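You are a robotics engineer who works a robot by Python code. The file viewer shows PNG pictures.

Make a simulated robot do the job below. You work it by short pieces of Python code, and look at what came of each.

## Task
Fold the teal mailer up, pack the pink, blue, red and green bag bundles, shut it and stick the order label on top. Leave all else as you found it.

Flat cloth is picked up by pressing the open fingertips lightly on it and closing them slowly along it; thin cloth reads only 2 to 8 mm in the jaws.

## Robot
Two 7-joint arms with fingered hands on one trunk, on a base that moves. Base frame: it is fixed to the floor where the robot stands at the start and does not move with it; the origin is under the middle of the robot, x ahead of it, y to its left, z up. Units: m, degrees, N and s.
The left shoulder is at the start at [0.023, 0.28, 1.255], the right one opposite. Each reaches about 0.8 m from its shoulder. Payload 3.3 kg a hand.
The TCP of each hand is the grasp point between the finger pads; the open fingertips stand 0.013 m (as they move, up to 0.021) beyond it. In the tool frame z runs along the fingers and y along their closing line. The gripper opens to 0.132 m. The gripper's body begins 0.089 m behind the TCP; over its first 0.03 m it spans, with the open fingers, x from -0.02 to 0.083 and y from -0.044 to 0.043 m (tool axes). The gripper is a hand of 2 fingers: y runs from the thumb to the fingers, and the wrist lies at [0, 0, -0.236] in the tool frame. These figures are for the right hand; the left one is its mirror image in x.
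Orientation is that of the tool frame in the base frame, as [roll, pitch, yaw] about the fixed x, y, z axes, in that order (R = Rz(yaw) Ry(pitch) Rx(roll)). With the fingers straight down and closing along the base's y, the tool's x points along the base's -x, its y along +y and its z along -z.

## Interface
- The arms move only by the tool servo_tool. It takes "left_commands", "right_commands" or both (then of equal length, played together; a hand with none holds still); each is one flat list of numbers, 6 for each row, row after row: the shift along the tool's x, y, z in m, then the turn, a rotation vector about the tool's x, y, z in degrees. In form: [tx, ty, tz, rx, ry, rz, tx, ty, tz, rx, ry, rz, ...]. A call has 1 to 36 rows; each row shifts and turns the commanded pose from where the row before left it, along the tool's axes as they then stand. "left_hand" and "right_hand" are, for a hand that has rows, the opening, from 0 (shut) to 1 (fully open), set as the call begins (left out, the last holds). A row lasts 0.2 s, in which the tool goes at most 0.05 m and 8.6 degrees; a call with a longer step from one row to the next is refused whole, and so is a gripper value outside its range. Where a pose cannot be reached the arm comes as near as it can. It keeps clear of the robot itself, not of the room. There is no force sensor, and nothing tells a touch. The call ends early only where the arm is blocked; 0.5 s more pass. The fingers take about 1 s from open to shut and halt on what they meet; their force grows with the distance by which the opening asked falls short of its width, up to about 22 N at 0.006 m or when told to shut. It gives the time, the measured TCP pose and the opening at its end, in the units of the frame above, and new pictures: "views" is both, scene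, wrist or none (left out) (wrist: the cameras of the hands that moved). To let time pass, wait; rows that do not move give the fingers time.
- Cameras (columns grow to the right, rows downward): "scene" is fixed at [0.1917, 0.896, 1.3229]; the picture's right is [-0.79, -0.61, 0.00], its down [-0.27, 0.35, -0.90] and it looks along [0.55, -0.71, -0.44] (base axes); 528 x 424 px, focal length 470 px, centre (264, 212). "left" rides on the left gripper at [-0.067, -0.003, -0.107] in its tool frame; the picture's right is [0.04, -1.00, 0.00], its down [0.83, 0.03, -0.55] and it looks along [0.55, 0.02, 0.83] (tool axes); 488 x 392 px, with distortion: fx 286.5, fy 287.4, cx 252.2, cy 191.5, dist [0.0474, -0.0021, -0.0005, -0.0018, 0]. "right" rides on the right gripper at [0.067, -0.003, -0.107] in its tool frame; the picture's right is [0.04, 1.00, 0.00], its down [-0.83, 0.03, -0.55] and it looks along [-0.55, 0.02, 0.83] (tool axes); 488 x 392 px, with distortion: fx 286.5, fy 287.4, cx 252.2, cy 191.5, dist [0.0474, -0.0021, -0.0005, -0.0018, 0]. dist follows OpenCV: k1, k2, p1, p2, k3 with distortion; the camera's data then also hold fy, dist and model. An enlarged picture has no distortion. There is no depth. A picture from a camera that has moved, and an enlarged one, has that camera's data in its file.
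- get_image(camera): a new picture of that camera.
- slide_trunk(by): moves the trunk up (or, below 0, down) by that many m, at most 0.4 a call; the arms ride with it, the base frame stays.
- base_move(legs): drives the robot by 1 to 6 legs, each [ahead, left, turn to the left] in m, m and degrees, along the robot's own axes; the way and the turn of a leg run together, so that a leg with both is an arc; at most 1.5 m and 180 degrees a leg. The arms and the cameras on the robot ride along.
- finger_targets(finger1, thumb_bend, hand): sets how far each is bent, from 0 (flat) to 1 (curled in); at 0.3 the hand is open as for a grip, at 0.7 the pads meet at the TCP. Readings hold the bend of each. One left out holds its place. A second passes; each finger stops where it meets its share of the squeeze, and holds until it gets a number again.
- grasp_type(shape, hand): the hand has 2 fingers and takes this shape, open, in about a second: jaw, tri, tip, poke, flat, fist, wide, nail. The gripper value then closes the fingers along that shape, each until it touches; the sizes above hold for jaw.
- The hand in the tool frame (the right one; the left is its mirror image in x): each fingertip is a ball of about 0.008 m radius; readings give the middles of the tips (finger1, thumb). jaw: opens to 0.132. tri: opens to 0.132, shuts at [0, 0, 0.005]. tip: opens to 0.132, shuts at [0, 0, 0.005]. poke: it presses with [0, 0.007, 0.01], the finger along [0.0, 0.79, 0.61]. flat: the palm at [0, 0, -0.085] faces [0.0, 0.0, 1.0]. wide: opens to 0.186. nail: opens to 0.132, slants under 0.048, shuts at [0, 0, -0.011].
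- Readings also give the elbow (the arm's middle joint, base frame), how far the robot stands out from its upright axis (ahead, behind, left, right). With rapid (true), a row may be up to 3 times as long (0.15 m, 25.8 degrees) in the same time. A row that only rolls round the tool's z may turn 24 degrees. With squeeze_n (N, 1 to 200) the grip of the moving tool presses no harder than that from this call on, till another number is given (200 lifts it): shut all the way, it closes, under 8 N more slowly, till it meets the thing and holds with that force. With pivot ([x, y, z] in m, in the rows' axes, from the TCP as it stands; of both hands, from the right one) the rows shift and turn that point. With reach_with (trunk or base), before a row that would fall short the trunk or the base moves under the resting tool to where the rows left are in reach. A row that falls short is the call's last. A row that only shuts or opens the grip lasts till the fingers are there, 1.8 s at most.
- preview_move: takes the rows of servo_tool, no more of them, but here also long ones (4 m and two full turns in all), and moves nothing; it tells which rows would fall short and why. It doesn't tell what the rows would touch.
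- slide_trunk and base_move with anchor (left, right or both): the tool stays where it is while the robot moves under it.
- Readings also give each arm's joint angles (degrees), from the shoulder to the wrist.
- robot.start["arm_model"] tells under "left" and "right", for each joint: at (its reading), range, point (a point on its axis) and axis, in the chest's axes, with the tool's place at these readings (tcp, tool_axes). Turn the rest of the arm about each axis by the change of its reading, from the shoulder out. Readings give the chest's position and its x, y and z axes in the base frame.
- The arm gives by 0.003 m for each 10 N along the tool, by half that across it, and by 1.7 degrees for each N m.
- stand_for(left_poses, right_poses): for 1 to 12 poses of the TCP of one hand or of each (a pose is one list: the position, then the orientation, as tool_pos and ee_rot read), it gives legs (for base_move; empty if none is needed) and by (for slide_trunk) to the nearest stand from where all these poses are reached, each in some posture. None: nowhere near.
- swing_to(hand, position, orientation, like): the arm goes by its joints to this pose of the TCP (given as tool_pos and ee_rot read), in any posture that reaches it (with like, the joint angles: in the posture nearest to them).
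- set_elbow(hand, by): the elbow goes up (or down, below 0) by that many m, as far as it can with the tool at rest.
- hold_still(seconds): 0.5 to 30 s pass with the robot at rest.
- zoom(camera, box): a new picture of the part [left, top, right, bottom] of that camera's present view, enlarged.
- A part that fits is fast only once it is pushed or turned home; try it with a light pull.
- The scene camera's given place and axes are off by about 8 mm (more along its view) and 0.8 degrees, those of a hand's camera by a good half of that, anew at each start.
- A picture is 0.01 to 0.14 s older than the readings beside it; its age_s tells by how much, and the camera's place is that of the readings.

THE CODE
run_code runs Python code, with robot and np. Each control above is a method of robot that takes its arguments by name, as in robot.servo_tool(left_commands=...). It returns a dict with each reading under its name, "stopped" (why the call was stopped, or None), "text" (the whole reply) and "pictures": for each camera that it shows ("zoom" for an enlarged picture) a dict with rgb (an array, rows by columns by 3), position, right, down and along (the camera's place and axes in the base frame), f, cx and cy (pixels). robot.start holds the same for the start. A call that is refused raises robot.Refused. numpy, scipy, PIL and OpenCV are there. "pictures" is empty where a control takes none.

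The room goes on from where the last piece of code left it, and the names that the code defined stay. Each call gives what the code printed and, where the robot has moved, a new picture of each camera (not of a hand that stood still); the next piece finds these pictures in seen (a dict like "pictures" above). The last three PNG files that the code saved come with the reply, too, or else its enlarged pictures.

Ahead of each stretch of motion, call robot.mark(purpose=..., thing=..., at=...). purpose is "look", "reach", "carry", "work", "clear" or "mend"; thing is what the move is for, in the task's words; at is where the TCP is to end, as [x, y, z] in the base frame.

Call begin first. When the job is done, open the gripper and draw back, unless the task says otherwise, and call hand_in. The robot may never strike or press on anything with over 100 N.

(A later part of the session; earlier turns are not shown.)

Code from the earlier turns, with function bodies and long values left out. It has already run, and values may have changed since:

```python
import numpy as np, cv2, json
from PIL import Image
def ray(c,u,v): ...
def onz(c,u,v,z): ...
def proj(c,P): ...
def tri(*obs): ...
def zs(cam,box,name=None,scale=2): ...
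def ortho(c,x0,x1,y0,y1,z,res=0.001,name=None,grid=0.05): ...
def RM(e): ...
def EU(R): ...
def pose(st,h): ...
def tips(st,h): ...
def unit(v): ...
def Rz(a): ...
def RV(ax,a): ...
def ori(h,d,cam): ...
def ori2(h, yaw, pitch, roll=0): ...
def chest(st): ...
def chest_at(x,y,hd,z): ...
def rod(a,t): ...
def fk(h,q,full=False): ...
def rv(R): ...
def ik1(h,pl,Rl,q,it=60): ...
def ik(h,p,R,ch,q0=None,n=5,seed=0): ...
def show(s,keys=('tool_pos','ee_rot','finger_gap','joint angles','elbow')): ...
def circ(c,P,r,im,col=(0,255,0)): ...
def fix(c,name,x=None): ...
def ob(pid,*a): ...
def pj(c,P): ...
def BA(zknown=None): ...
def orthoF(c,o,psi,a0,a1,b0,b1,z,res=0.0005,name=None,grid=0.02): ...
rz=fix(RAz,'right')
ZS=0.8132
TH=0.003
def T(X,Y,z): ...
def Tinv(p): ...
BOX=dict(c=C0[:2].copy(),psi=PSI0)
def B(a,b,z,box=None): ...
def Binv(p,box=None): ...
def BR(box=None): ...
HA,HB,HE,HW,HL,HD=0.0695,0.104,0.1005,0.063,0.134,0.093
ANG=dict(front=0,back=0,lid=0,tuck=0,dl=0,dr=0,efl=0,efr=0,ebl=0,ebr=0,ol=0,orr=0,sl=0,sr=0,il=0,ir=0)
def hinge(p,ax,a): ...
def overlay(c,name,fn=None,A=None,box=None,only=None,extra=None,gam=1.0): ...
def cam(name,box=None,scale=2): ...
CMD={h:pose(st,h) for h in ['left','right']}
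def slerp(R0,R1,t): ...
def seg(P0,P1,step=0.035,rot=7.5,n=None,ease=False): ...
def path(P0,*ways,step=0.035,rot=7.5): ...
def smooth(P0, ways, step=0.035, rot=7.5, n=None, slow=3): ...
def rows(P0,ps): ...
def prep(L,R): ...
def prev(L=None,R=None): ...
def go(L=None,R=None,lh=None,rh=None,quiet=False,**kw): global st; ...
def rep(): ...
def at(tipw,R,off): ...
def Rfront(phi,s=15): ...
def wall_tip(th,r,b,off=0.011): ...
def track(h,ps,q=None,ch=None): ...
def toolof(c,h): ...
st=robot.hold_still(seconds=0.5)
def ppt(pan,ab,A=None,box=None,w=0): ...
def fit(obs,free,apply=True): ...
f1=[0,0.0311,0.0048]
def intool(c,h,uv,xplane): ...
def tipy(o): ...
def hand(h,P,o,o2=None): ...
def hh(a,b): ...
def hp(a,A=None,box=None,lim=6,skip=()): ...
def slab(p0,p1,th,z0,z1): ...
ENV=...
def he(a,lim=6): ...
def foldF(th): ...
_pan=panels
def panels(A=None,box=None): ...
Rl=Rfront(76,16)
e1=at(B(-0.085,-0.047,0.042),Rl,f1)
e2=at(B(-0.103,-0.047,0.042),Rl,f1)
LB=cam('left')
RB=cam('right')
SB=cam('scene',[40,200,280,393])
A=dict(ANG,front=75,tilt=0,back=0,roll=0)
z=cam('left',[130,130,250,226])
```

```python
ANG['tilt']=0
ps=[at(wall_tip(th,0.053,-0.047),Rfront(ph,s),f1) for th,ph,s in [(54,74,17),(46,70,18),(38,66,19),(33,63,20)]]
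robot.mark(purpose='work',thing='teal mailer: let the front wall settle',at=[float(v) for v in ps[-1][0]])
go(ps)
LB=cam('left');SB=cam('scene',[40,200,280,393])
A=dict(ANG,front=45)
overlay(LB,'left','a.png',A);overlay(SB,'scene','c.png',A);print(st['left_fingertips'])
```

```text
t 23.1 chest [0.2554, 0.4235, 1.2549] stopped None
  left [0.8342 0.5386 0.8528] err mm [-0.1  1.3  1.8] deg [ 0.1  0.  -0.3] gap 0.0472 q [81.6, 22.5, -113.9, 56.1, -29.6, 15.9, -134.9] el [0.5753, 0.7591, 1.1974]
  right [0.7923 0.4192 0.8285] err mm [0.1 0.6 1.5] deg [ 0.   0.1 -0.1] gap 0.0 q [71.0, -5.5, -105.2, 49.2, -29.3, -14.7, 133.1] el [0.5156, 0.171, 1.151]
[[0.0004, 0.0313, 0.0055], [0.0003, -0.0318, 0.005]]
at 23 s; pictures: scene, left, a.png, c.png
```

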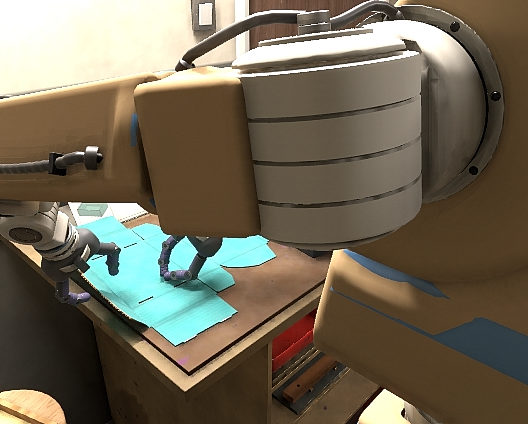

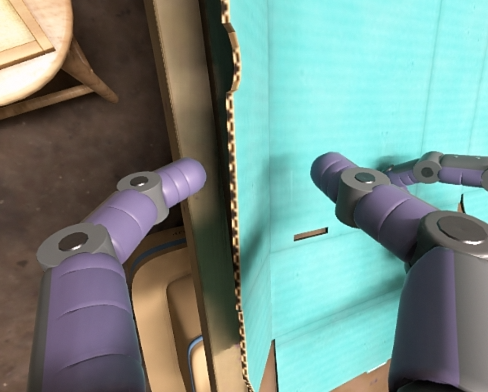

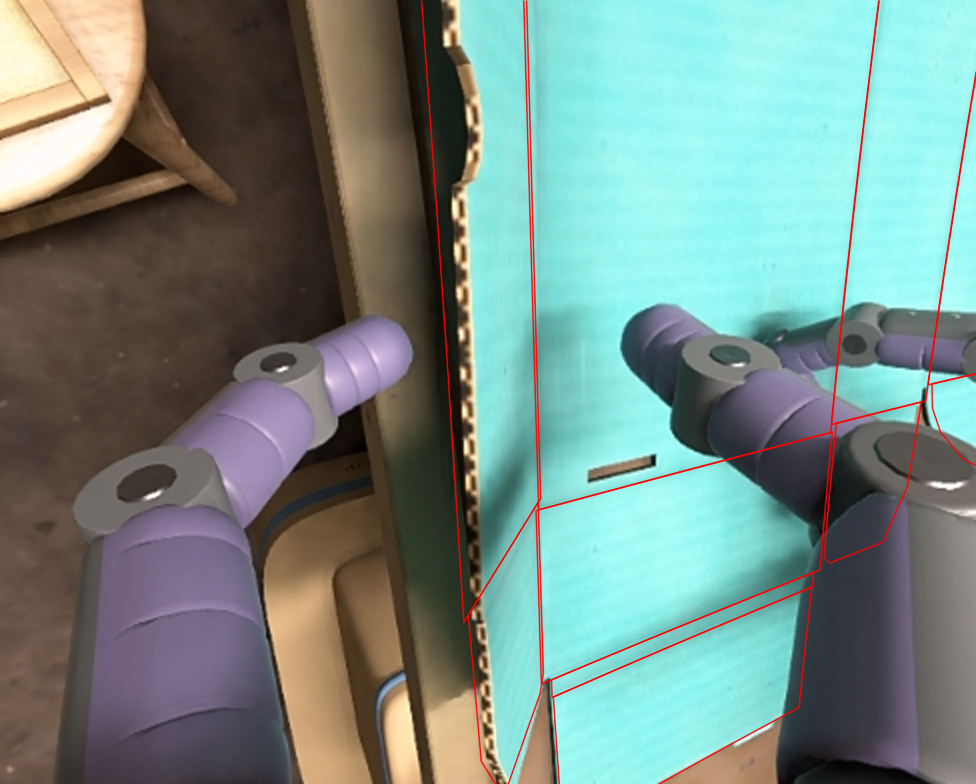

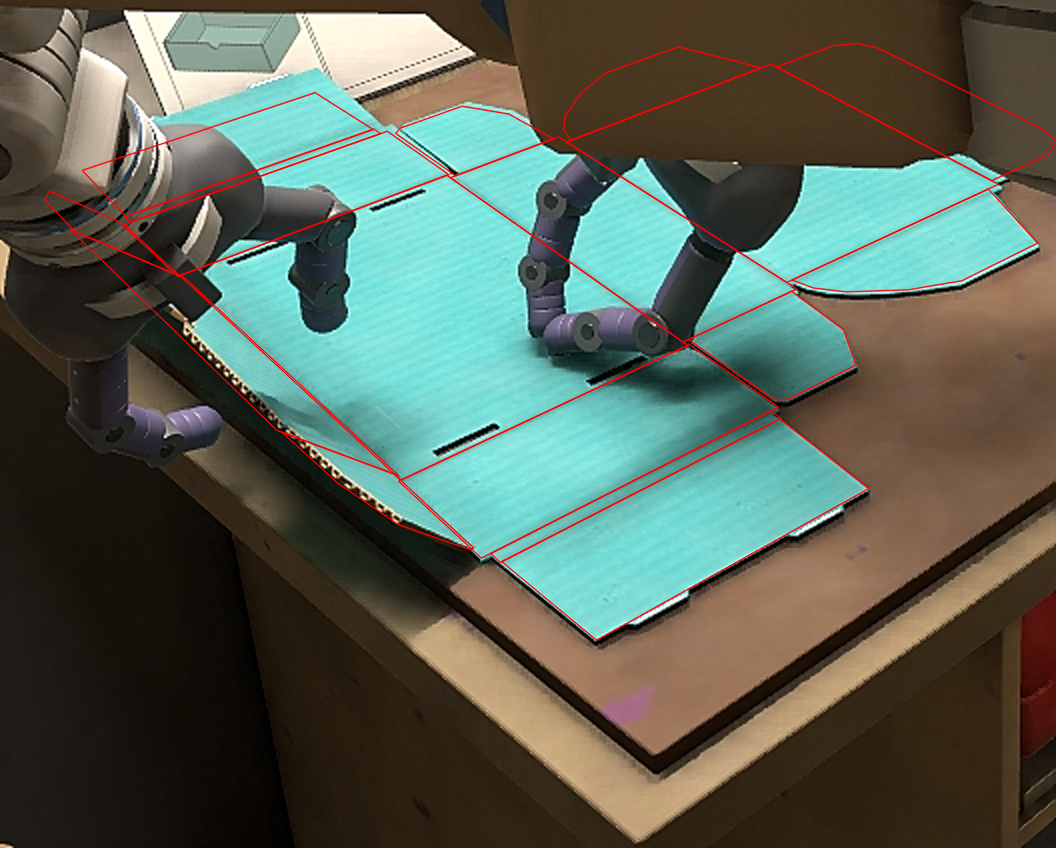

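```python
fit([('left',LB,(459,46),'front',(-.1325,.0115)),('left',LB,(467,186),'front',(-.1325,-.0115))],['front'])
def foldF2(th,o):
    return at(wall_tip(th,np.interp(th,[45,145],[.058,.053]),-0.04,0.010),Rfront(np.interp(th,[35,90,145],[64,74,72]),np.interp(th,[35,90],[20,16])),[0,tipy(o),0.005])
HR=hand('right',CMD['right'],0)
for th in [45,60,90,115,130,145]:
    a=hand('left',foldF2(th,0.14),0.14);print(th,hh(a,HR),hp(a,dict(ANG,front=max(th,51))),he(a),hp(HR,dict(ANG,front=max(th,51))))
ps=[foldF2(th,o) for th,o in [(38,.32),(44,.27),(52,.22),(62,.18),(72,.15),(82,.14),(92,.14),(102,.14),(112,.14),(122,.14),(131,.14),(139,.14),(144,.14),(146,.14)]]
prev(ps)
```

```text
delta {'front': np.float64(-11.0)} res mm [-0.1 -1.9  0.  -0.2]
{'c': array([0.8672, 0.4364]), 'psi': np.float64(-99.2384751889827)} [ 0.2866 -0.0968  0.    ] {'front': 50.5}
45 (97, 'th l0', 'cam') [('front', 'f1 tip', 6)] [] [('base', 'th tip', -2)]
60 (87, 'th l0', 'cam') [('front', 'f1 tip', 0)] [] [('base', 'th tip', -2)]
90 (67, 'th l0', 'cam') [('front', 'f1 tip', 1)] [] [('base', 'th tip', -2)]
115 (47, 'th l1', 'f1 l0') [('front', 'f1 tip', 1)] [] [('base', 'th tip', -2)]
130 (34, 'th l1', 'f1 l0') [('front', 'f1 tip', 1)] [] [('base', 'th tip', -2)]
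145 (21, 'th l1', 'f1 l0') [('front', 'f1 tip', 2)] [] [('base', 'th tip', -2)]
14 rows | every row is in reach
left fingertips at the last pose, as now bent (base frame): [[0.835, 0.486, 0.847], [0.825, 0.427, 0.866]]
at 23 s; pictures: scene
```

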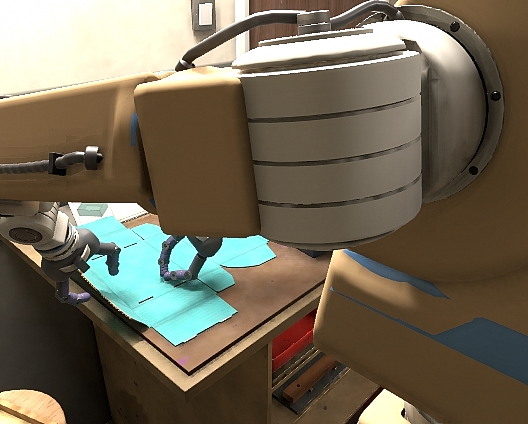

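```python
robot.mark(purpose='work',thing='teal mailer: crease the front wall',at=[float(v) for v in ps[-1][0]])
go(ps,[(CMD['right'][0]+[0,0,-0.0015],CMD['right'][1])],lh=0.14)
LB=cam('left');SB=cam('scene',[40,200,280,393])
A=dict(ANG,front=144)
overlay(LB,'left','a.png',A);overlay(SB,'scene','c.png',A);print(st['left_fingertips'],st['right_fingertips'])
```

```text
t 26.2 chest [0.255, 0.4228, 1.2546] stopped None
  left [0.8315 0.4621 0.8656] err mm [2.6 3.2 4.5] deg [ 0.6 -0.1  0.2] gap 0.0195 q [85.3, 1.6, -119.3, 40.7, -40.8, 18.5, -128.9] el [0.5868, 0.6548, 1.2158]
  right [0.7924 0.419  0.8281] err mm [0.2 0.4 2.6] deg [ 0.  0. -0.] gap 0.0 q [70.8, -5.6, -105.2, 48.7, -29.2, -14.4, 132.9] el [0.5125, 0.1701, 1.1501]
[[0.0, 0.0166, 0.0047], [0.0002, -0.0175, 0.0055]] [[-0.0003, 0.0046, 0.0047], [-0.0001, -0.0049, 0.0028]]
at 26 s; pictures: scene, left, a.png, c.png
```

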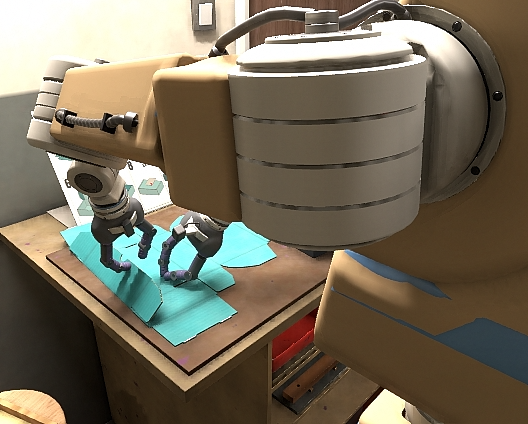

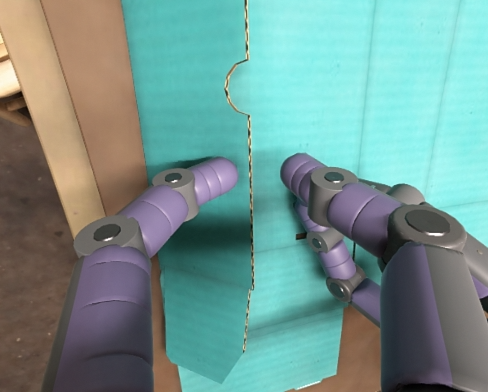

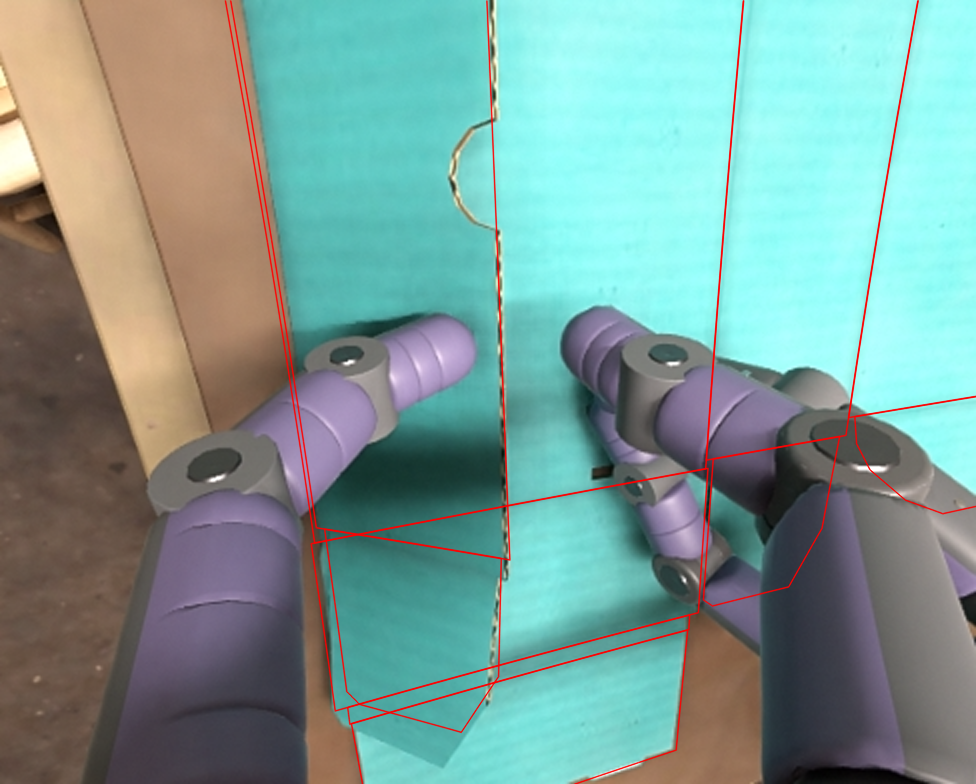

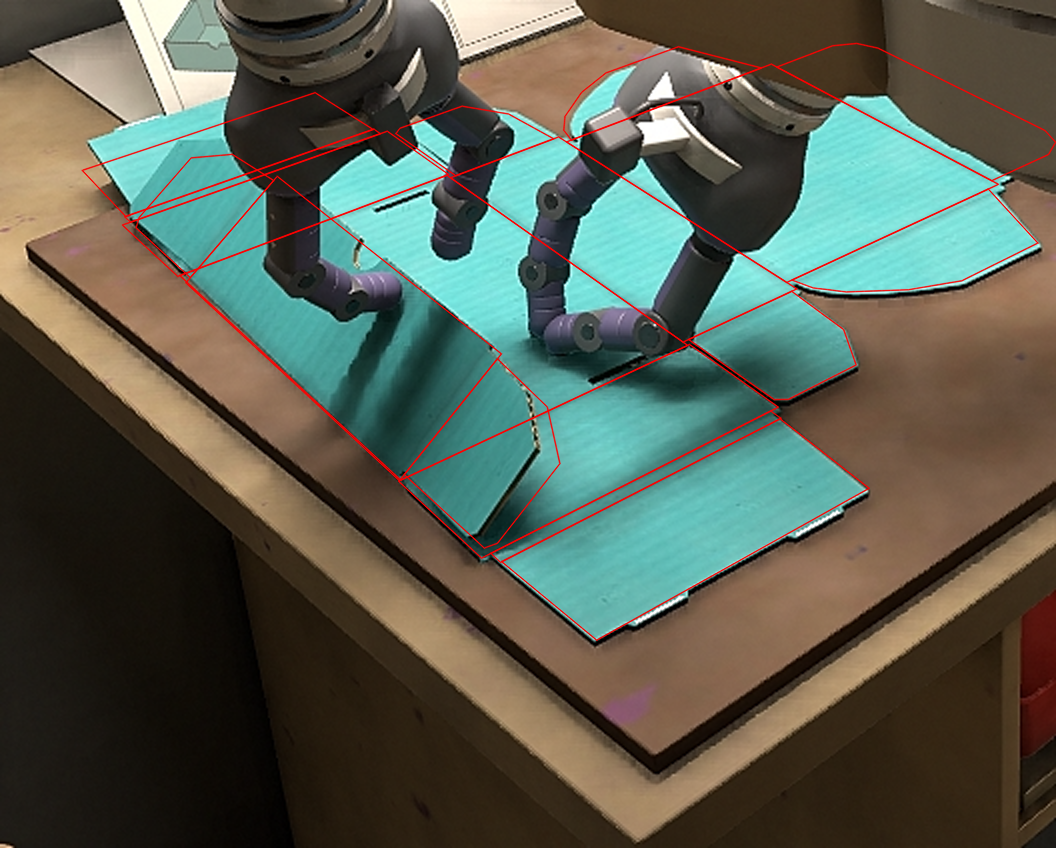

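```python
ANG.update(front=138,efr=-10)
fit([('scene',SB,(596,639),'ir',(-.063,-.2355)),('scene',SB,(868,491),'ir',(.063,-.2355)),('scene',SB,(690,344),'base',(.071,-.1024)),('scene',SB,(1040,246),'dr',(.242,-.147)),('scene',SB,(427,192),'base',(.051,.0975)),
('left',LB,(497,119),'front',(-.1325,.0115)),('left',LB,(501,230),'front',(-.1325,-.0115)),('left',LB,(508,579),'front',(-.1325,-.102)),('left',LB,(445,767),'efr',(-.114,-.166,-.003)),('scene',SB,(537,450),'efr',(-.114,-.166,-.003)),('scene',SB,(362,240),'front',(-.1325,.0115,-.003))],['x','y','psi','front','efr'])
ps=[foldF2(th,0.14) for th in [137,126,114,102,91,82,76,73]]
robot.mark(purpose='work',thing='teal mailer: let the front wall settle',at=[float(v) for v in ps[-1][0]])
go(ps)
LB=cam('left');SB=cam('scene',[40,200,280,393])
A=dict(ANG,front=85,efr=0)
overlay(LB,'left','a.png',A);overlay(SB,'scene','c.png',A);print(st['left_fingertips'])
```

```text
delta {'x': np.float64(-1.0), 'y': np.float64(-1.6), 'psi': np.float64(-0.6), 'front': np.float64(2.5), 'efr': np.float64(4.0)} res mm [ 0.3  0.9  0.7  0.4  0.7 -0.3  1.4 -0.2 -0.1 -0.3 -0.7 -1.7 -0.8 -0.8 -0.1 -1.4 -0.9  0.3  0.9  0.5  0.2  0.1]
{'c': array([0.8662, 0.4348]), 'psi': np.float64(-99.8588399380005)} [ 0.2858 -0.0985  0.    ] {'front': 140.5, 'efr': -6.0}
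t 28.1 chest [0.2544, 0.4235, 1.2549] stopped None
  left [0.8403 0.5228 0.8739] err mm [ 1.1  1.4 -0.7] deg [ 0.   0.1 -0.2] gap 0.0185 q [87.5, 13.7, -118.0, 51.1, -38.6, 17.4, -132.7] el [0.5888, 0.7136, 1.2252]
  right [0.7925 0.4189 0.8281] err mm [0.3 0.3 2.6] deg [ 0.1 -0.1 -0. ] gap 0.0 q [70.9, -5.6, -105.2, 48.9, -29.2, -14.5, 132.9] el [0.5133, 0.1687, 1.1508]
[[0.0, 0.0166, 0.0047], [0.0002, -0.0175, 0.0055]]
at 28 s; pictures: scene, left, a.png, c.png
```

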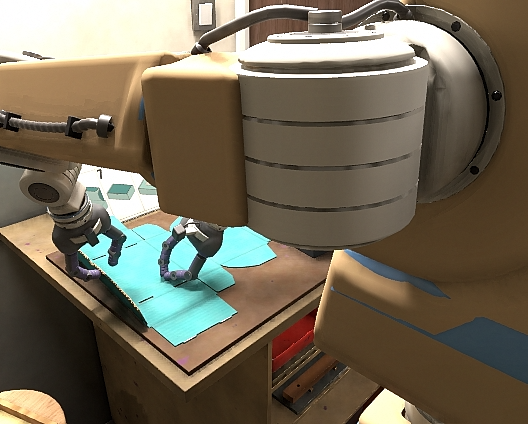

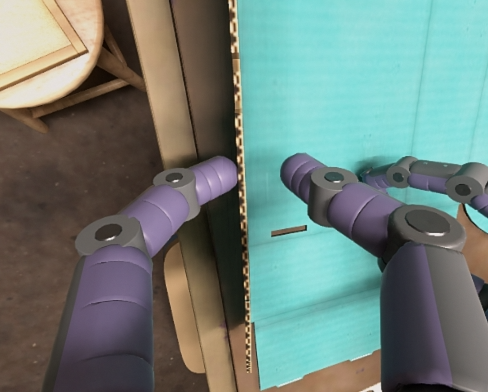

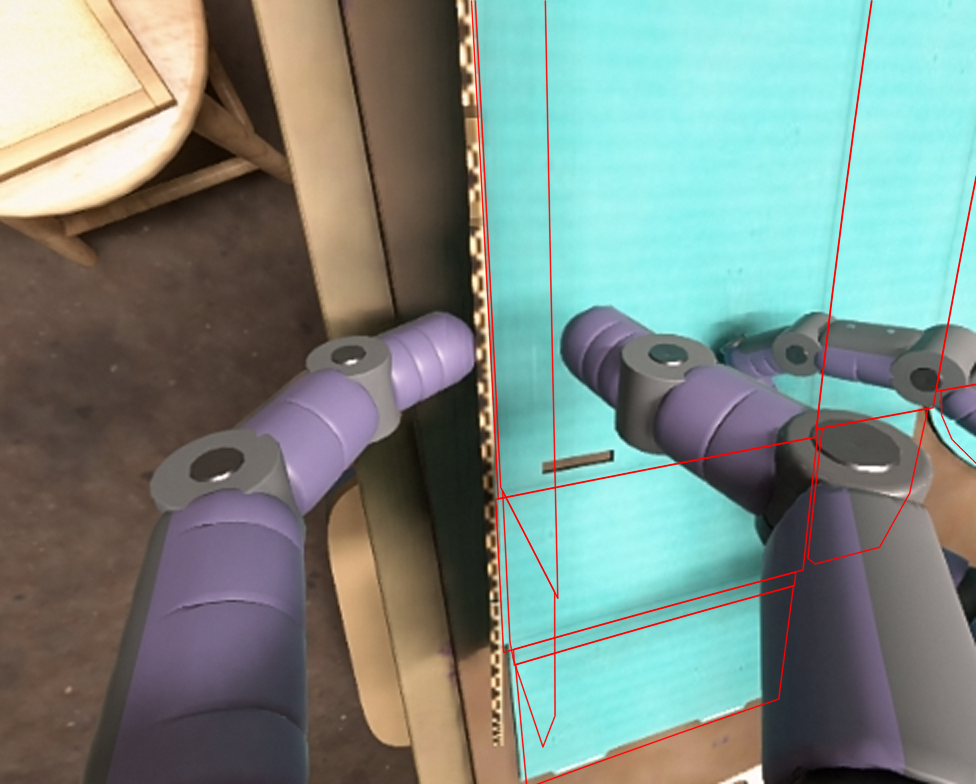

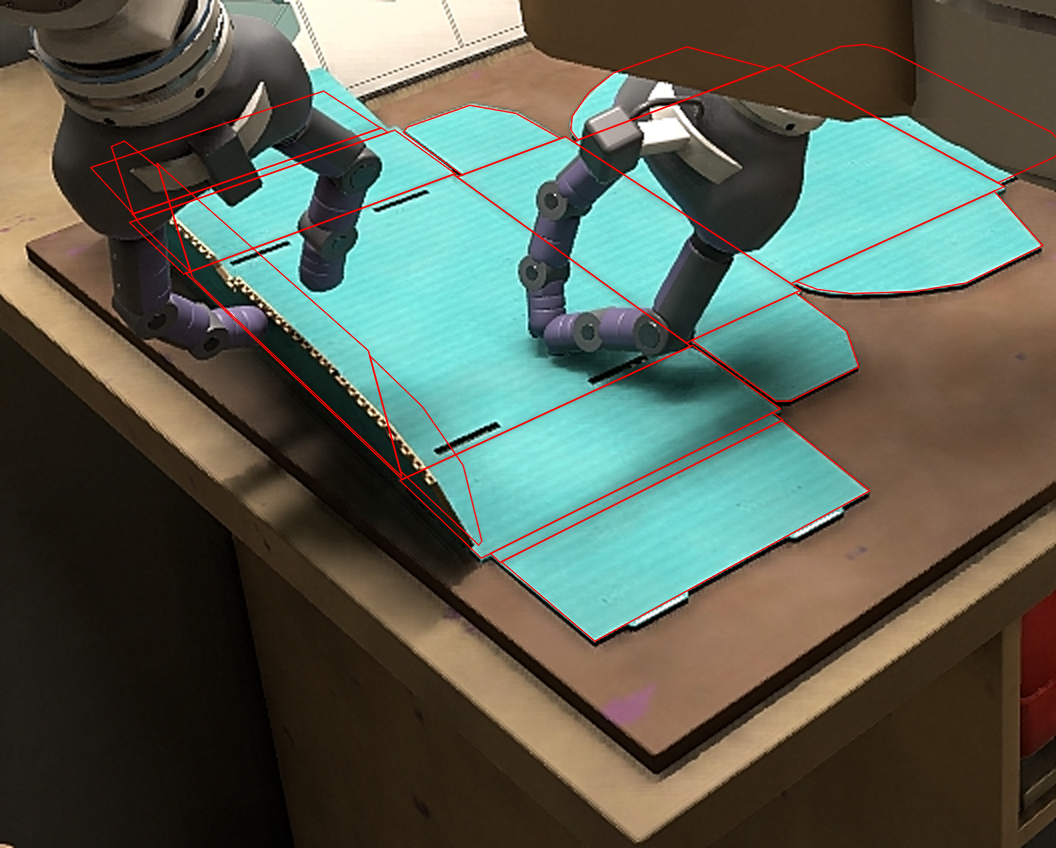

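```python
ANG.update(front=72,efr=0)
fit([('left',LB,(477,110),'front',(-.1325,.0115)),('left',LB,(481,222),'front',(-.1325,-.0115)),('scene',SB,(236,280),'front',(-.1325,-.0115)),('scene',SB,(433,482),'efr',(-.114,-.166,-.0015))],['front','efr'])
print(hp(hand('left',pose(st,'left'),0.13)))
z=cam('left',[195,140,277,206]);Image.fromarray((255*(z['rgb']/255.)**0.6).astype(np.uint8)).save('a.png')
z=cam('scene',[70,245,158,316]);Image.fromarray((255*(z['rgb']/255.)**0.6).astype(np.uint8)).save('b.png')
```

```text
delta {'front': np.float64(0.3), 'efr': np.float64(-0.8)} res mm [-0.5 -1.9  0.2  1.4 -0.2 -1.1  0.6  0.9]
{'c': array([0.8662, 0.4348]), 'psi': np.float64(-99.8588399380005)} [ 0.2858 -0.0985  0.    ] {'front': 72.3, 'efr': -0.8}
[('front', 'f1 tip', 0)]
at 28 s; pictures: a.png, b.png
```

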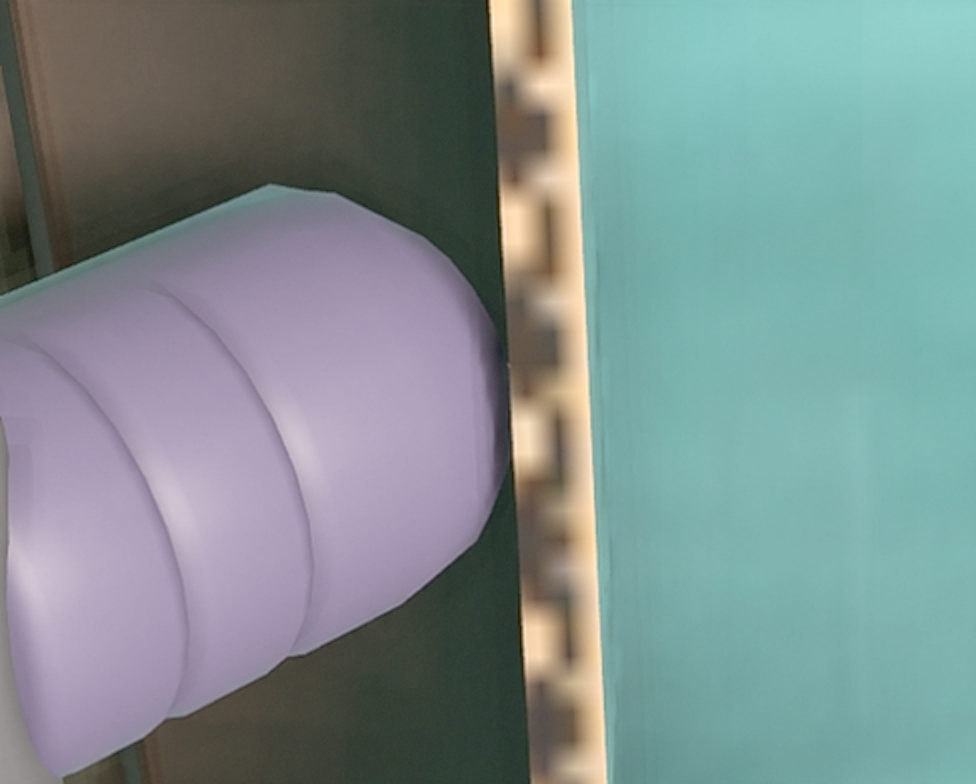

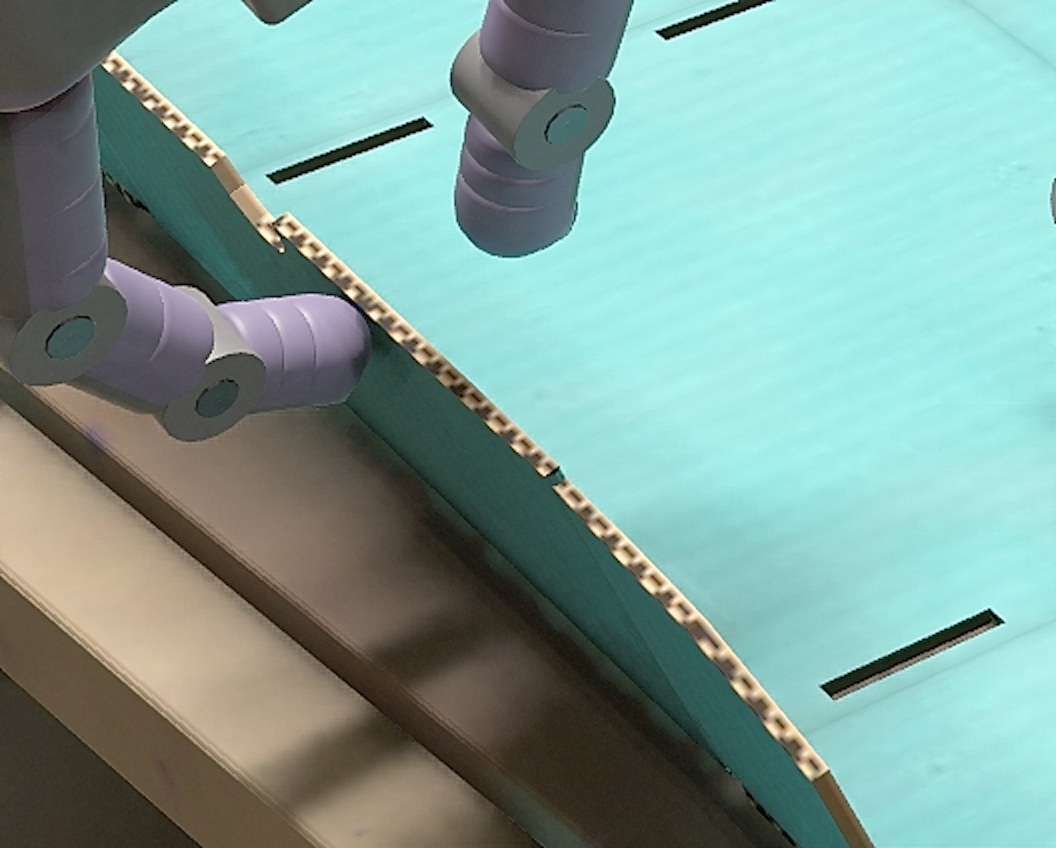

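```python
ANG['efr']=0
ps=[at(wall_tip(th,0.054,bb,0.010),Rfront(70,16),[0,tipy(0.14),0.005]) for th,bb in [(67,-0.042),(61,-0.045),(58,-0.047)]]
robot.mark(purpose='reach',thing='teal mailer: front wall',at=[float(v) for v in ps[-1][0]])
go(ps)
LB=cam('left');SB=cam('scene',[40,200,280,393])
A=dict(ANG,front=65,efr=0)
overlay(LB,'left','a.png',A);overlay(SB,'scene','c.png',A);print(st['left_fingertips'])
```

```text
t 29.0 chest [0.2543, 0.4237, 1.2549] stopped None
  left [0.8353 0.533  0.8636] err mm [ 1.  -0.6 -0.6] deg [-0.2  0.   0.1] gap 0.0188 q [86.3, 15.7, -118.0, 51.3, -37.5, 18.8, -133.7] el [0.5873, 0.7255, 1.2211]
  right [0.7925 0.419  0.8281] err mm [0.3 0.4 2.6] deg [ 0.1 -0.1 -0. ] gap 0.0 q [70.9, -5.6, -105.2, 48.9, -29.2, -14.5, 132.9] el [0.5133, 0.1687, 1.1508]
[[0.0, 0.0166, 0.0047], [0.0002, -0.0175, 0.0055]]
at 29 s; pictures: scene, left, a.png, c.png
```

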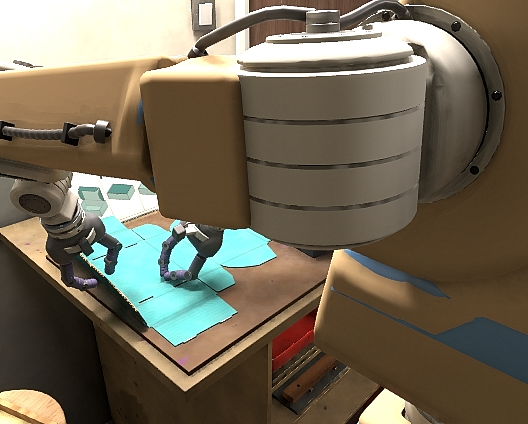

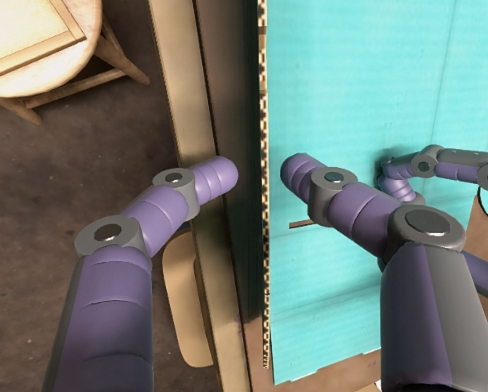

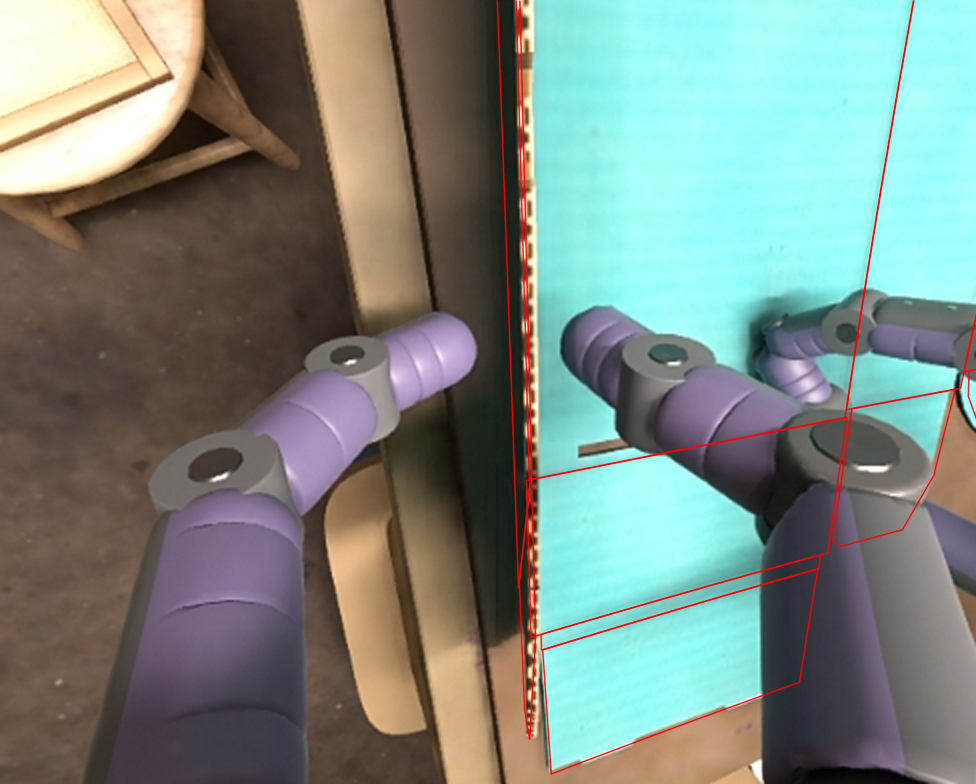

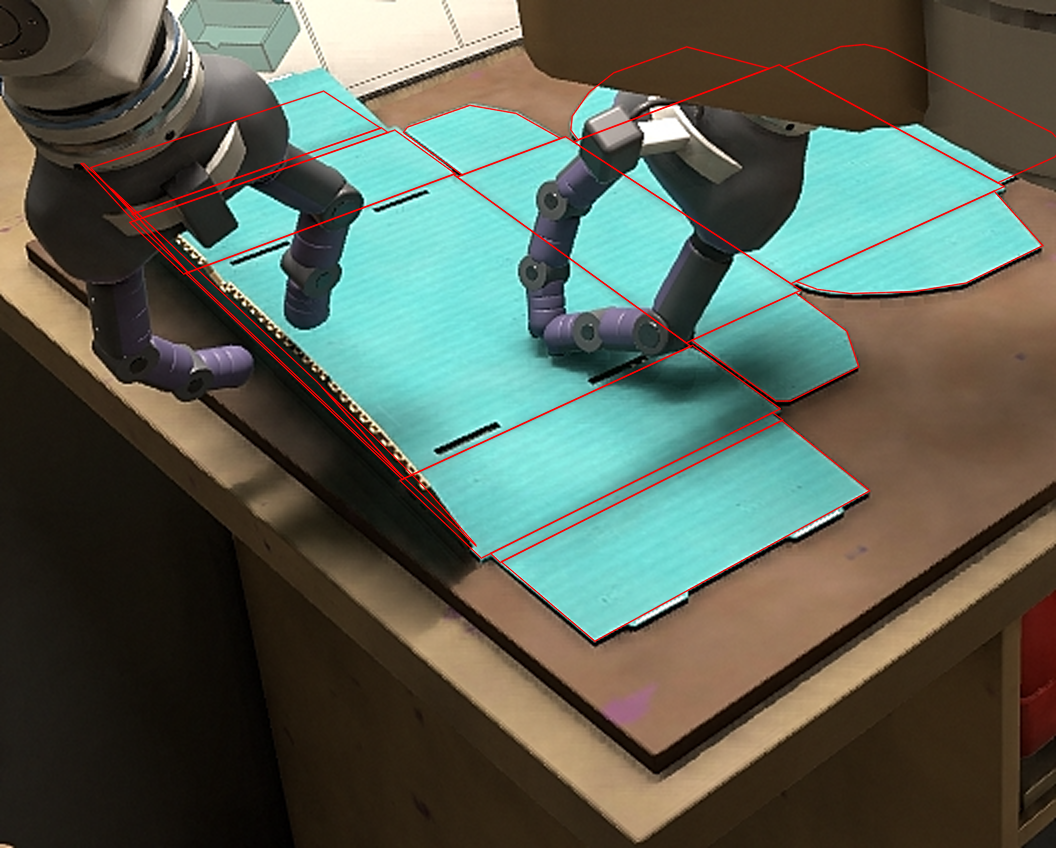

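```python
fit([('left',LB,(534,54),'front',(-.1325,.0115)),('left',LB,(535,180),'front',(-.1325,-.0115)),('scene',SB,(228,285),'front',(-.1325,-.0115)),('scene',SB,(428,487),'efr',(-.114,-.166,-.0015))],['front'])
def boxT(X,Y,psi): return dict(c=T(X,Y,0)[:2],psi=psi)
def wallpose(box,th,r,b,s,h='left'):
    t=np.radians(th);n=np.array([-np.sin(t),0,-np.cos(t)]);e=np.array([-np.cos(t),0,np.sin(t)])
    p=B(*(np.array([-HA,b,-TH/2])+r*e),box)
    d=BR(box)@(-e*np.cos(np.radians(s))+np.array([0,np.sin(np.radians(s)),0]))
    R=ori(h,d,BR(box)@[0,1,0]);return (p-R@[0,0,0.005],R)
ch=chest(st)
for b,s in [(-0.047,16),(-0.047,8),(-0.03,16),(-0.02,20),(-0.06,5)]:
    print('start',b,s,ik('left',*wallpose(BOX,70,0.048,b,s),ch,q0=st['left_joint angles'],n=1))
for psi in [-5,5,15]:
    d=np.radians(psi+5.6);Y=0.03-0.12*np.sin(d)-0.10*np.cos(d);X=-0.012+HA*np.cos(d)+HB*np.sin(d);bx=boxT(X,Y,psi)
    print('psi',psi,round(X,3),round(Y,3),'end',[ik('left',*wallpose(bx,70,0.048,b,s),ch,n=3)[0] for b,s in [(-0.047,16),(-0.047,8),(-0.06,5),(0.05,-10),(0.06,0)]])
    for dz in [0,-0.05,-0.1]:
        c2=(ch[0]+[0,0,dz],ch[1])
        print('   dz',dz,'bunder',[ik('left',B(0.12,0.095,-0.012,bx),ori2('left',psi-90+dy,pt,180),c2,n=3)[0] for dy,pt in [(0,15),(15,15),(30,15),(0,30),(15,30)]],'roll start',[ik('left',B(0,0.115,0.08,bx),ori2('left',psi-90,pt,rl),c2,n=3)[0] for pt,rl in [(0,90),(0,-90),(20,90),(20,-90)]])
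```

```text
delta {'front': np.float64(-2.7)} res mm [-1.3 -2.4 -0.8  0.9  0.6 -1.4  1.5 -0.2]
{'c': array([0.8662, 0.4348]), 'psi': np.float64(-99.8588399380005)} [ 0.2858 -0.0985  0.    ] {'front': 69.6}
start -0.047 16 (33, array([  84,   14, -114,   46,  -41,   19, -138]), array([0.59, 0.71, 1.21]))
start -0.047 8 (8, array([  82,    0, -139,   21,  -30,   49, -126]), array([0.58, 0.65, 1.19]))
start -0.03 16 (28, array([  83,    7, -119,   33,  -39,   28, -138]), array([0.58, 0.68, 1.2 ]))
start -0.02 20 (31, array([  82,   10, -116,   38,  -37,   20, -138]), array([0.58, 0.7 , 1.2 ]))
start -0.06 5 (7, array([  83,    0, -140,   22,  -31,   52, -127]), array([0.58, 0.65, 1.19]))
psi -5 0.059 -0.071 end [-105, 1, 3, 13, 15]
   dz 0 bunder [-130, -46, 34, -58, 25] roll start [30, 28, 45, 37]
   dz -0.05 bunder [-72, 20, 57, -8, 45] roll start [38, 38, 46, 37]
   dz -0.1 bunder [-21, 47, 71, 28, 50] roll start [44, 44, 45, 39]
psi 5 0.075 -0.09 end [-64, -1, 2, 18, 15]
   dz 0 bunder [-71, 16, 52, 1, 49] roll start [50, 50, 58, 40]
   dz -0.05 bunder [-11, 49, 67, 33, 63] roll start [56, 52, 49, 42]
   dz -0.1 bunder [36, 65, 61, 45, 60] roll start [56, 52, 42, 41]
psi 15 0.09 -0.106 end [0, 3, 5, 16, 10]
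   dz 0 bunder [-4, 48, 60, 43, 65] roll start [65, 50, 46, 42]
   dz -0.05 bunder [43, 66, 63, 59, 64] roll start [52, 48, 38, 36]
   dz -0.1 bunder [60, 63, 50, 56, 54] roll start [43, 42, 30, 28]
at 29 s; pictures: none, as the robot has not moved
```

```python
cb0,cb1=onz(rz,0,497,0.80),onz(rz,590,523,0.80);print('card foot',Tinv(cb0),Tinv(cb1))
ENV['card']=slab(cb0[:2]+[0.02,0],cb1[:2]+[0.02,0],0.04,0.80,1.05)
def boxclear(A,bx,skip=('board','table')):
    P=np.vstack([np.linspace(p[i],p[(i+1)%len(p)],8) for k,(M,p,_) in panels(A,bx).items() for i in range(len(p))]);out={}
    for k,(c,R,hs) in ENV.items():
        if k in skip: continue
        L=np.abs((P-c)@R)-hs;d=(np.linalg.norm(np.maximum(L,0),axis=1)+np.minimum(L.max(1),0)).min()
        if d<0.04: out[k]=round(d*1000)
    return out
from scipy.interpolate import PchipInterpolator
X0,Y0,_=Tinv([*BOX['c'],0])
K=np.array([(X0,Y0,BOX['psi']),(0.255,-0.095,-96),(0.19,-0.085,-70),(0.15,-0.085,-40),(0.115,-0.094,-10),(0.086,-0.102,12)])
sp=PchipInterpolator([0,0.13,0.35,0.57,0.79,1],K)
bxs=[boxT(*sp(t)) for t in np.linspace(0,1,23)]
print([boxclear(ANG,bx) for bx in bxs[::2]])
pin=(70,0.049,-0.047,12)
Lp=seg(CMD['left'],wallpose(BOX,*pin),0.006,3)
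Tp=[wallpose(bx,*pin) for bx in bxs[1:]]
print(track('left',Lp+Tp))
Rw=(np.array([0.69,0.16,0.99]),ori2('right',70,50,-40))
Rp=smooth(CMD['right'],[(CMD['right'][0]+[-0.005,-0.02,0.05],CMD['right'][1]),Rw],step=0.045)
print(len(Rp),track('right',Rp))
prev(Lp+Tp,[CMD['right']]*len(Lp)+Rp)
print([hh(hand('left',Tp[max(i-2,0)],0),hand('right',Rp[min(i,len(Rp)-1)],0))[0] for i in range(0,24,2)],Tp[-1][0])
```

```text
card foot [ 0.5065 -0.5264  0.8   ] [ 0.5167 -0.0935  0.8   ]
[{'printer': 11, 'blue': 10, 'red': 37, 'card': -5}, {'printer': 1, 'blue': 9, 'card': 16}, {'printer': 5, 'blue': 7, 'card': 37}, {'printer': 21, 'blue': 17}, {'printer': 17}, {}, {}, {}, {}, {}, {'printer': 32}, {'printer': 31}]
(array([  85.,  -23., -116.,   60.,  -84.,   -7.,   25.]), 0, np.float64(0.08), array([0.54, 0.54, 1.22]))
9 (array([ 88.,  51., -91.,  89., -53.,  21., 108.]), 25, np.float64(0.0), array([ 0.42, -0.09,  1.24]))
24 rows | left hand would fall short: row 19, 20, 21, 22, 23, 24 (row 19: the arm would meet the robot's body; short by 0.006 m and 3.0 degrees; no clear posture reaches the last pose from here; it does with the base 0.0 m ahead and -0.1 to the left and the trunk moved by 0.15; it does with the tool turned by [-7.0, -12.0, -6.0] degrees about the base axes; with reach_with the robot looks for a place from which the rows are in reach)
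left fingertips at the last pose, as now bent (base frame): [[0.577, 0.384, 0.852], [0.609, 0.391, 0.864]]
right fingertips at the last pose, as now bent (base frame): [[0.694, 0.164, 0.99], [0.684, 0.161, 0.987]]
[100, 165, 242, 308, 328, 315, 301, 285, 252, 215, 184, 157] [0.591  0.3855 0.8623]
at 29 s; pictures: scene
```

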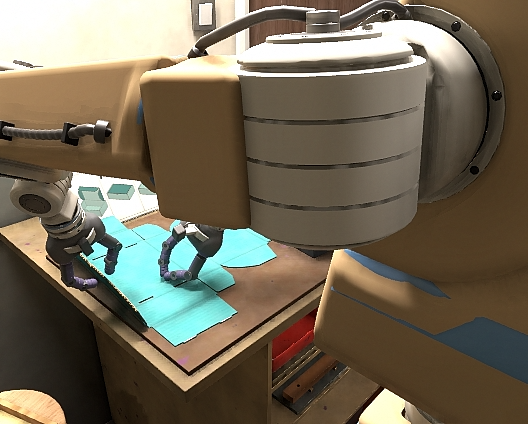

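```python
K=np.array([(X0,Y0,BOX['psi']),(0.270,-0.086,-95.5),(0.245,-0.078,-86),(0.205,-0.075,-68),(0.168,-0.076,-50)])
sp=PchipInterpolator([0,0.16,0.36,0.68,1],K)
ts=np.r_[0.04,np.linspace(0.1,0.93,9),0.98,1]
bx1=[boxT(*sp(t)) for t in ts]
print([boxclear(ANG,bx) for bx in bx1])
pin=(69.6,0.049,-0.047,14)
Lp=seg(CMD['left'],wallpose(BOX,*pin),0.006,3)
T1=[wallpose(bx,*pin) for bx in bx1]
pin2=(69.6,0.049,0.055,-4)
Ls=seg(T1[-1],wallpose(bx1[-1],*pin2),0.03,6)
K2=np.array([(0.168,-0.076,-50),(0.115,-0.076,-26),(0.062,-0.076,-3)]);sp2=PchipInterpolator([0,.5,1],K2)
bx2=[boxT(*sp2(t)) for t in np.r_[0.05,np.linspace(0.14,0.92,8),0.98,1]]
print([boxclear(ANG,bx) for bx in bx2])
T2=[wallpose(bx,*pin2) for bx in bx2]
print(track('left',Lp+T1),track('left',Lp+T1+Ls),track('left',Lp+T1+Ls+T2))
BXF=bx2[-1]
for yaw,pit,rl in [(78,42,-45),(78,42,0),(78,45,-70),(70,45,-45),(70,45,45),(75,42,135)]:
    Rh=ori2('right',yaw,pit,rl);hd=at(B(-0.005,-0.045,0.008,BXF),Rh,[0,-0.009 if rl<=0 else 0.009,0.005])
    a=hand('right',hd,0);print(yaw,pit,rl,ik('right',*hd,ch,q0=st['right_joint angles'],n=1),he(a,15),[hp(a,dict(ANG,back=k),BXF,skip=('base',)) for k in (115,125,135)])
prev(Lp+T1+Ls+T2)
```

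```text
[{'printer': 12, 'blue': 12, 'card': -1}, {'printer': 14, 'blue': 15, 'card': 5}, {'printer': 21, 'blue': 18, 'card': 14}, {'printer': 35, 'blue': 22, 'card': 23}, {'printer': 37, 'blue': 33, 'card': 35}, {'printer': 32}, {'printer': 31}, {'printer': 39}, {}, {}, {}, {}]
[{}, {}, {}, {}, {}, {}, {}, {}, {}, {}, {}]
(array([  88.,   14., -115.,  108.,  -63.,  -35.,  -40.]), 21, np.float64(0.0001), array([0.59, 0.71, 1.23])) (array([ 80.,  34., -97.,  84., -55.,  -5., -88.]), 21, np.float64(0.0001), array([0.56, 0.81, 1.2 ])) (array([  94.,    6., -126.,  129.,  -67.,  -39.,   32.]), 15, np.float64(0.0001), array([0.59, 0.68, 1.25]))
78 42 -45 (38, array([ 52,  15, -79,  75, -39,  -4,  89]), array([0.47, 0.07, 1.08])) [('board', 'th tip', 4), ('table', 'th tip', 14)] [[('lid', 'f1 l0', -3), ('dr', 'palm', -13)], [('back', 'f1 l1', 0), ('lid', 'f1 l1', -11), ('dr', 'wrist', -24)], [('back', 'f1 l1', -4), ('lid', 'cam', -16), ('tuck', 'cam', -2), ('dr', 'palm', -17)]]
78 42 0 (32, array([ 42,  12, -57,  70, -52, -12, 119]), array([0.44, 0.09, 1.05])) [('board', 'f1 tip', 3), ('table', 'f1 tip', 13)] [[('back', 'f1 l0', -1), ('lid', 'cam', -14), ('dr', 'palm', -12), ('ebr', 'f1 l0', 0)], [('back', 'f1 l0', -12), ('lid', 'f1 l0', -8), ('dr', 'palm', -20), ('ebr', 'f1 l0', -7)], [('back', 'f1 l1', -10), ('lid', 'f1 l0', -3), ('dr', 'palm', -19), ('ebr', 'f1 l0', -2)]]
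78 45 -70 (37, array([ 55,  14, -82,  76, -40,  -6,  68]), array([0.47, 0.07, 1.09])) [('board', 'th tip', 4), ('table', 'th tip', 14)] [[('lid', 'palm', -2), ('dr', 'palm', -8)], [('lid', 'f1 l0', -12), ('dr', 'wrist', -32)], [('lid', 'f1 l1', -10), ('dr', 'palm', -21)]]
70 45 -45 (39, array([ 49,  16, -76,  81, -39, -16,  95]), array([0.46, 0.07, 1.07])) [('board', 'th tip', 4), ('table', 'th tip', 14)] [[('lid', 'f1 l0', -1), ('dr', 'palm', -6)], [('back', 'f1 l1', 2), ('lid', 'f1 l0', -11), ('dr', 'wrist', -24)], [('back', 'f1 l1', -3), ('lid', 'cam', -17), ('tuck', 'cam', -6), ('dr', 'palm', -21)]]
70 45 45 (18, array([ 20,  -5, -19,  78, -65, -48, 147]), array([0.37, 0.16, 0.99])) [('board', 'f1 tip', 4), ('table', 'f1 tip', 14)] [[('lid', 'cam', -3), ('dr', 'cam', -4)], [('dr', 'wrist', -14)], [('lid', 'palm', -14), ('dr', 'wrist', -26)]]
75 42 135 (-478, array([ 21, -23,  36,  75, -57, -86, 172]), array([0.37, 0.23, 1.01])) [('board', 'f1 tip', 4), ('table', 'f1 tip', 14)] [[('lid', 'th l0', -2), ('dr', 'palm', -10)], [('back', 'th l1', 1), ('lid', 'th l1', -11), ('dr', 'wrist', -23)], [('back', 'th l1', -4), ('lid', 'th l1', -10), ('dr', 'palm', -20)]]
28 rows | every row is in reach
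left fingertips at the last pose, as now bent (base frame): [[0.546, 0.539, 0.852], [0.579, 0.537, 0.864]]
at 29 s; pictures: scene
```

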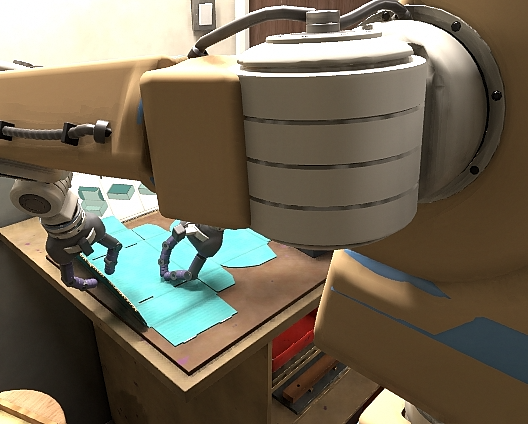

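```python
robot.mark(purpose='reach',thing='teal mailer: front wall',at=[float(v) for v in Lp[-1][0]])
go(Lp,quiet=True)
go([CMD['left']],lh=0.0)
print(st['left_fingertips'],st['left_bend'])
overlay(cam('left'),'left','a.png');
```

```text
t 31.3 chest [0.2546, 0.4235, 1.2549] stopped None
  left [0.8347 0.5288 0.8629] err mm [ 0.9 -1.2  0.7] deg [-0.1 -0.1 -0.2] gap 0.0 q [85.7, 12.9, -119.4, 45.8, -38.3, 23.8, -134.7] el [0.5884, 0.7117, 1.2178]
  right [0.7924 0.4191 0.8282] err mm [0.2 0.5 2.7] deg [ 0.1 -0.1 -0. ] gap 0.0 q [70.9, -5.6, -105.2, 49.0, -29.2, -14.5, 132.9] el [0.5147, 0.1682, 1.1514]
[[-0.0004, 0.0072, 0.0047], [-0.0012, -0.0057, 0.0028]] [0.71, 0.71]
at 31 s; pictures: scene, left, a.png
```

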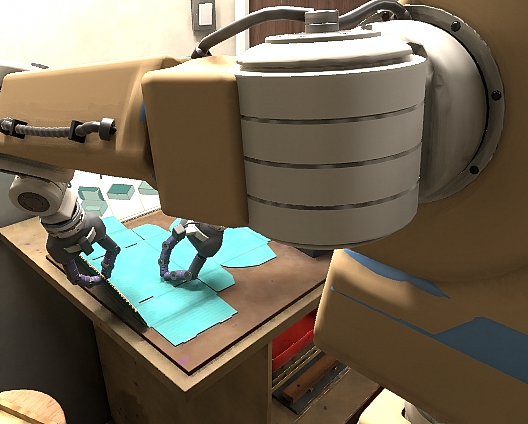

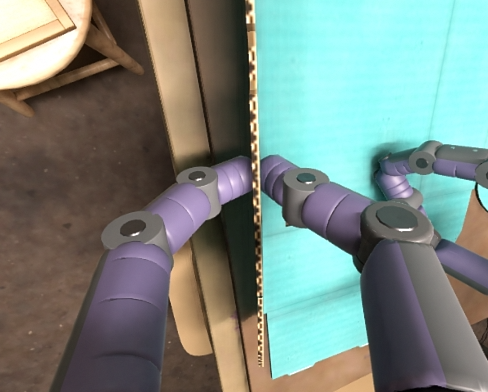

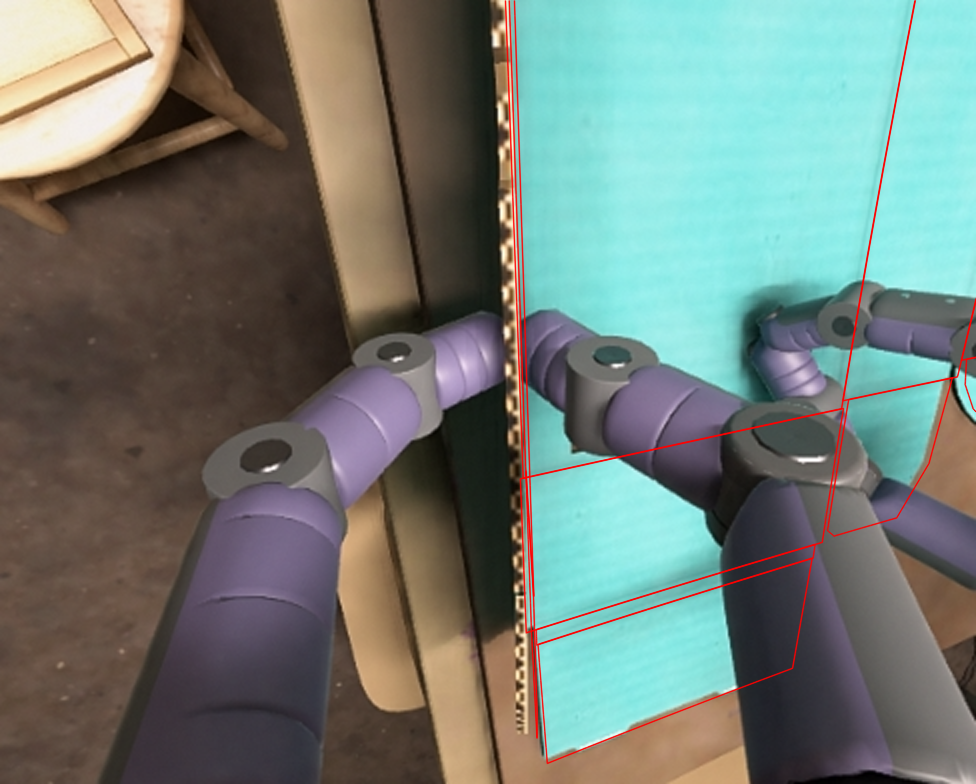

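```python
Rhov=ori2('right',42,48,-55)
hov=(np.array([0.69,0.36,0.92]),Rhov)
robot.mark(purpose='carry',thing='teal mailer: turn its front toward me',at=[float(v) for v in T1[-1][0]])
Rp=smooth(CMD['right'],[(CMD['right'][0]+[-0.004,-0.004,0.03],CMD['right'][1]),hov],n=7,slow=1)
go([CMD['left']]*2+T1[:5],Rp)
SB=cam('scene',[20,180,320,421]);overlay(SB,'scene','a.png',box=bx1[4]);overlay(cam('right'),'right','b.png',box=bx1[4]);
```

```text
t 33.8 chest [0.2552, 0.4225, 1.257] stopped None
  left [0.7623 0.5428 0.8621] err mm [-0.8  0.2 -0.1] deg [-0.2  0.3 -0.2] gap 0.0 q [85.8, 29.1, -110.8, 84.8, -42.3, -7.8, -111.2] el [0.5744, 0.7931, 1.2274]
  right [0.6888 0.3613 0.9228] err mm [-1.2  1.3  2.8] deg [-0.3 -0.1  0.2] gap 0.0 q [80.5, 23.6, -102.1, 105.9, -35.8, -32.6, 141.9] el [0.5034, 0.0264, 1.2041]
at 34 s; pictures: scene, right, left, a.png, b.png
```

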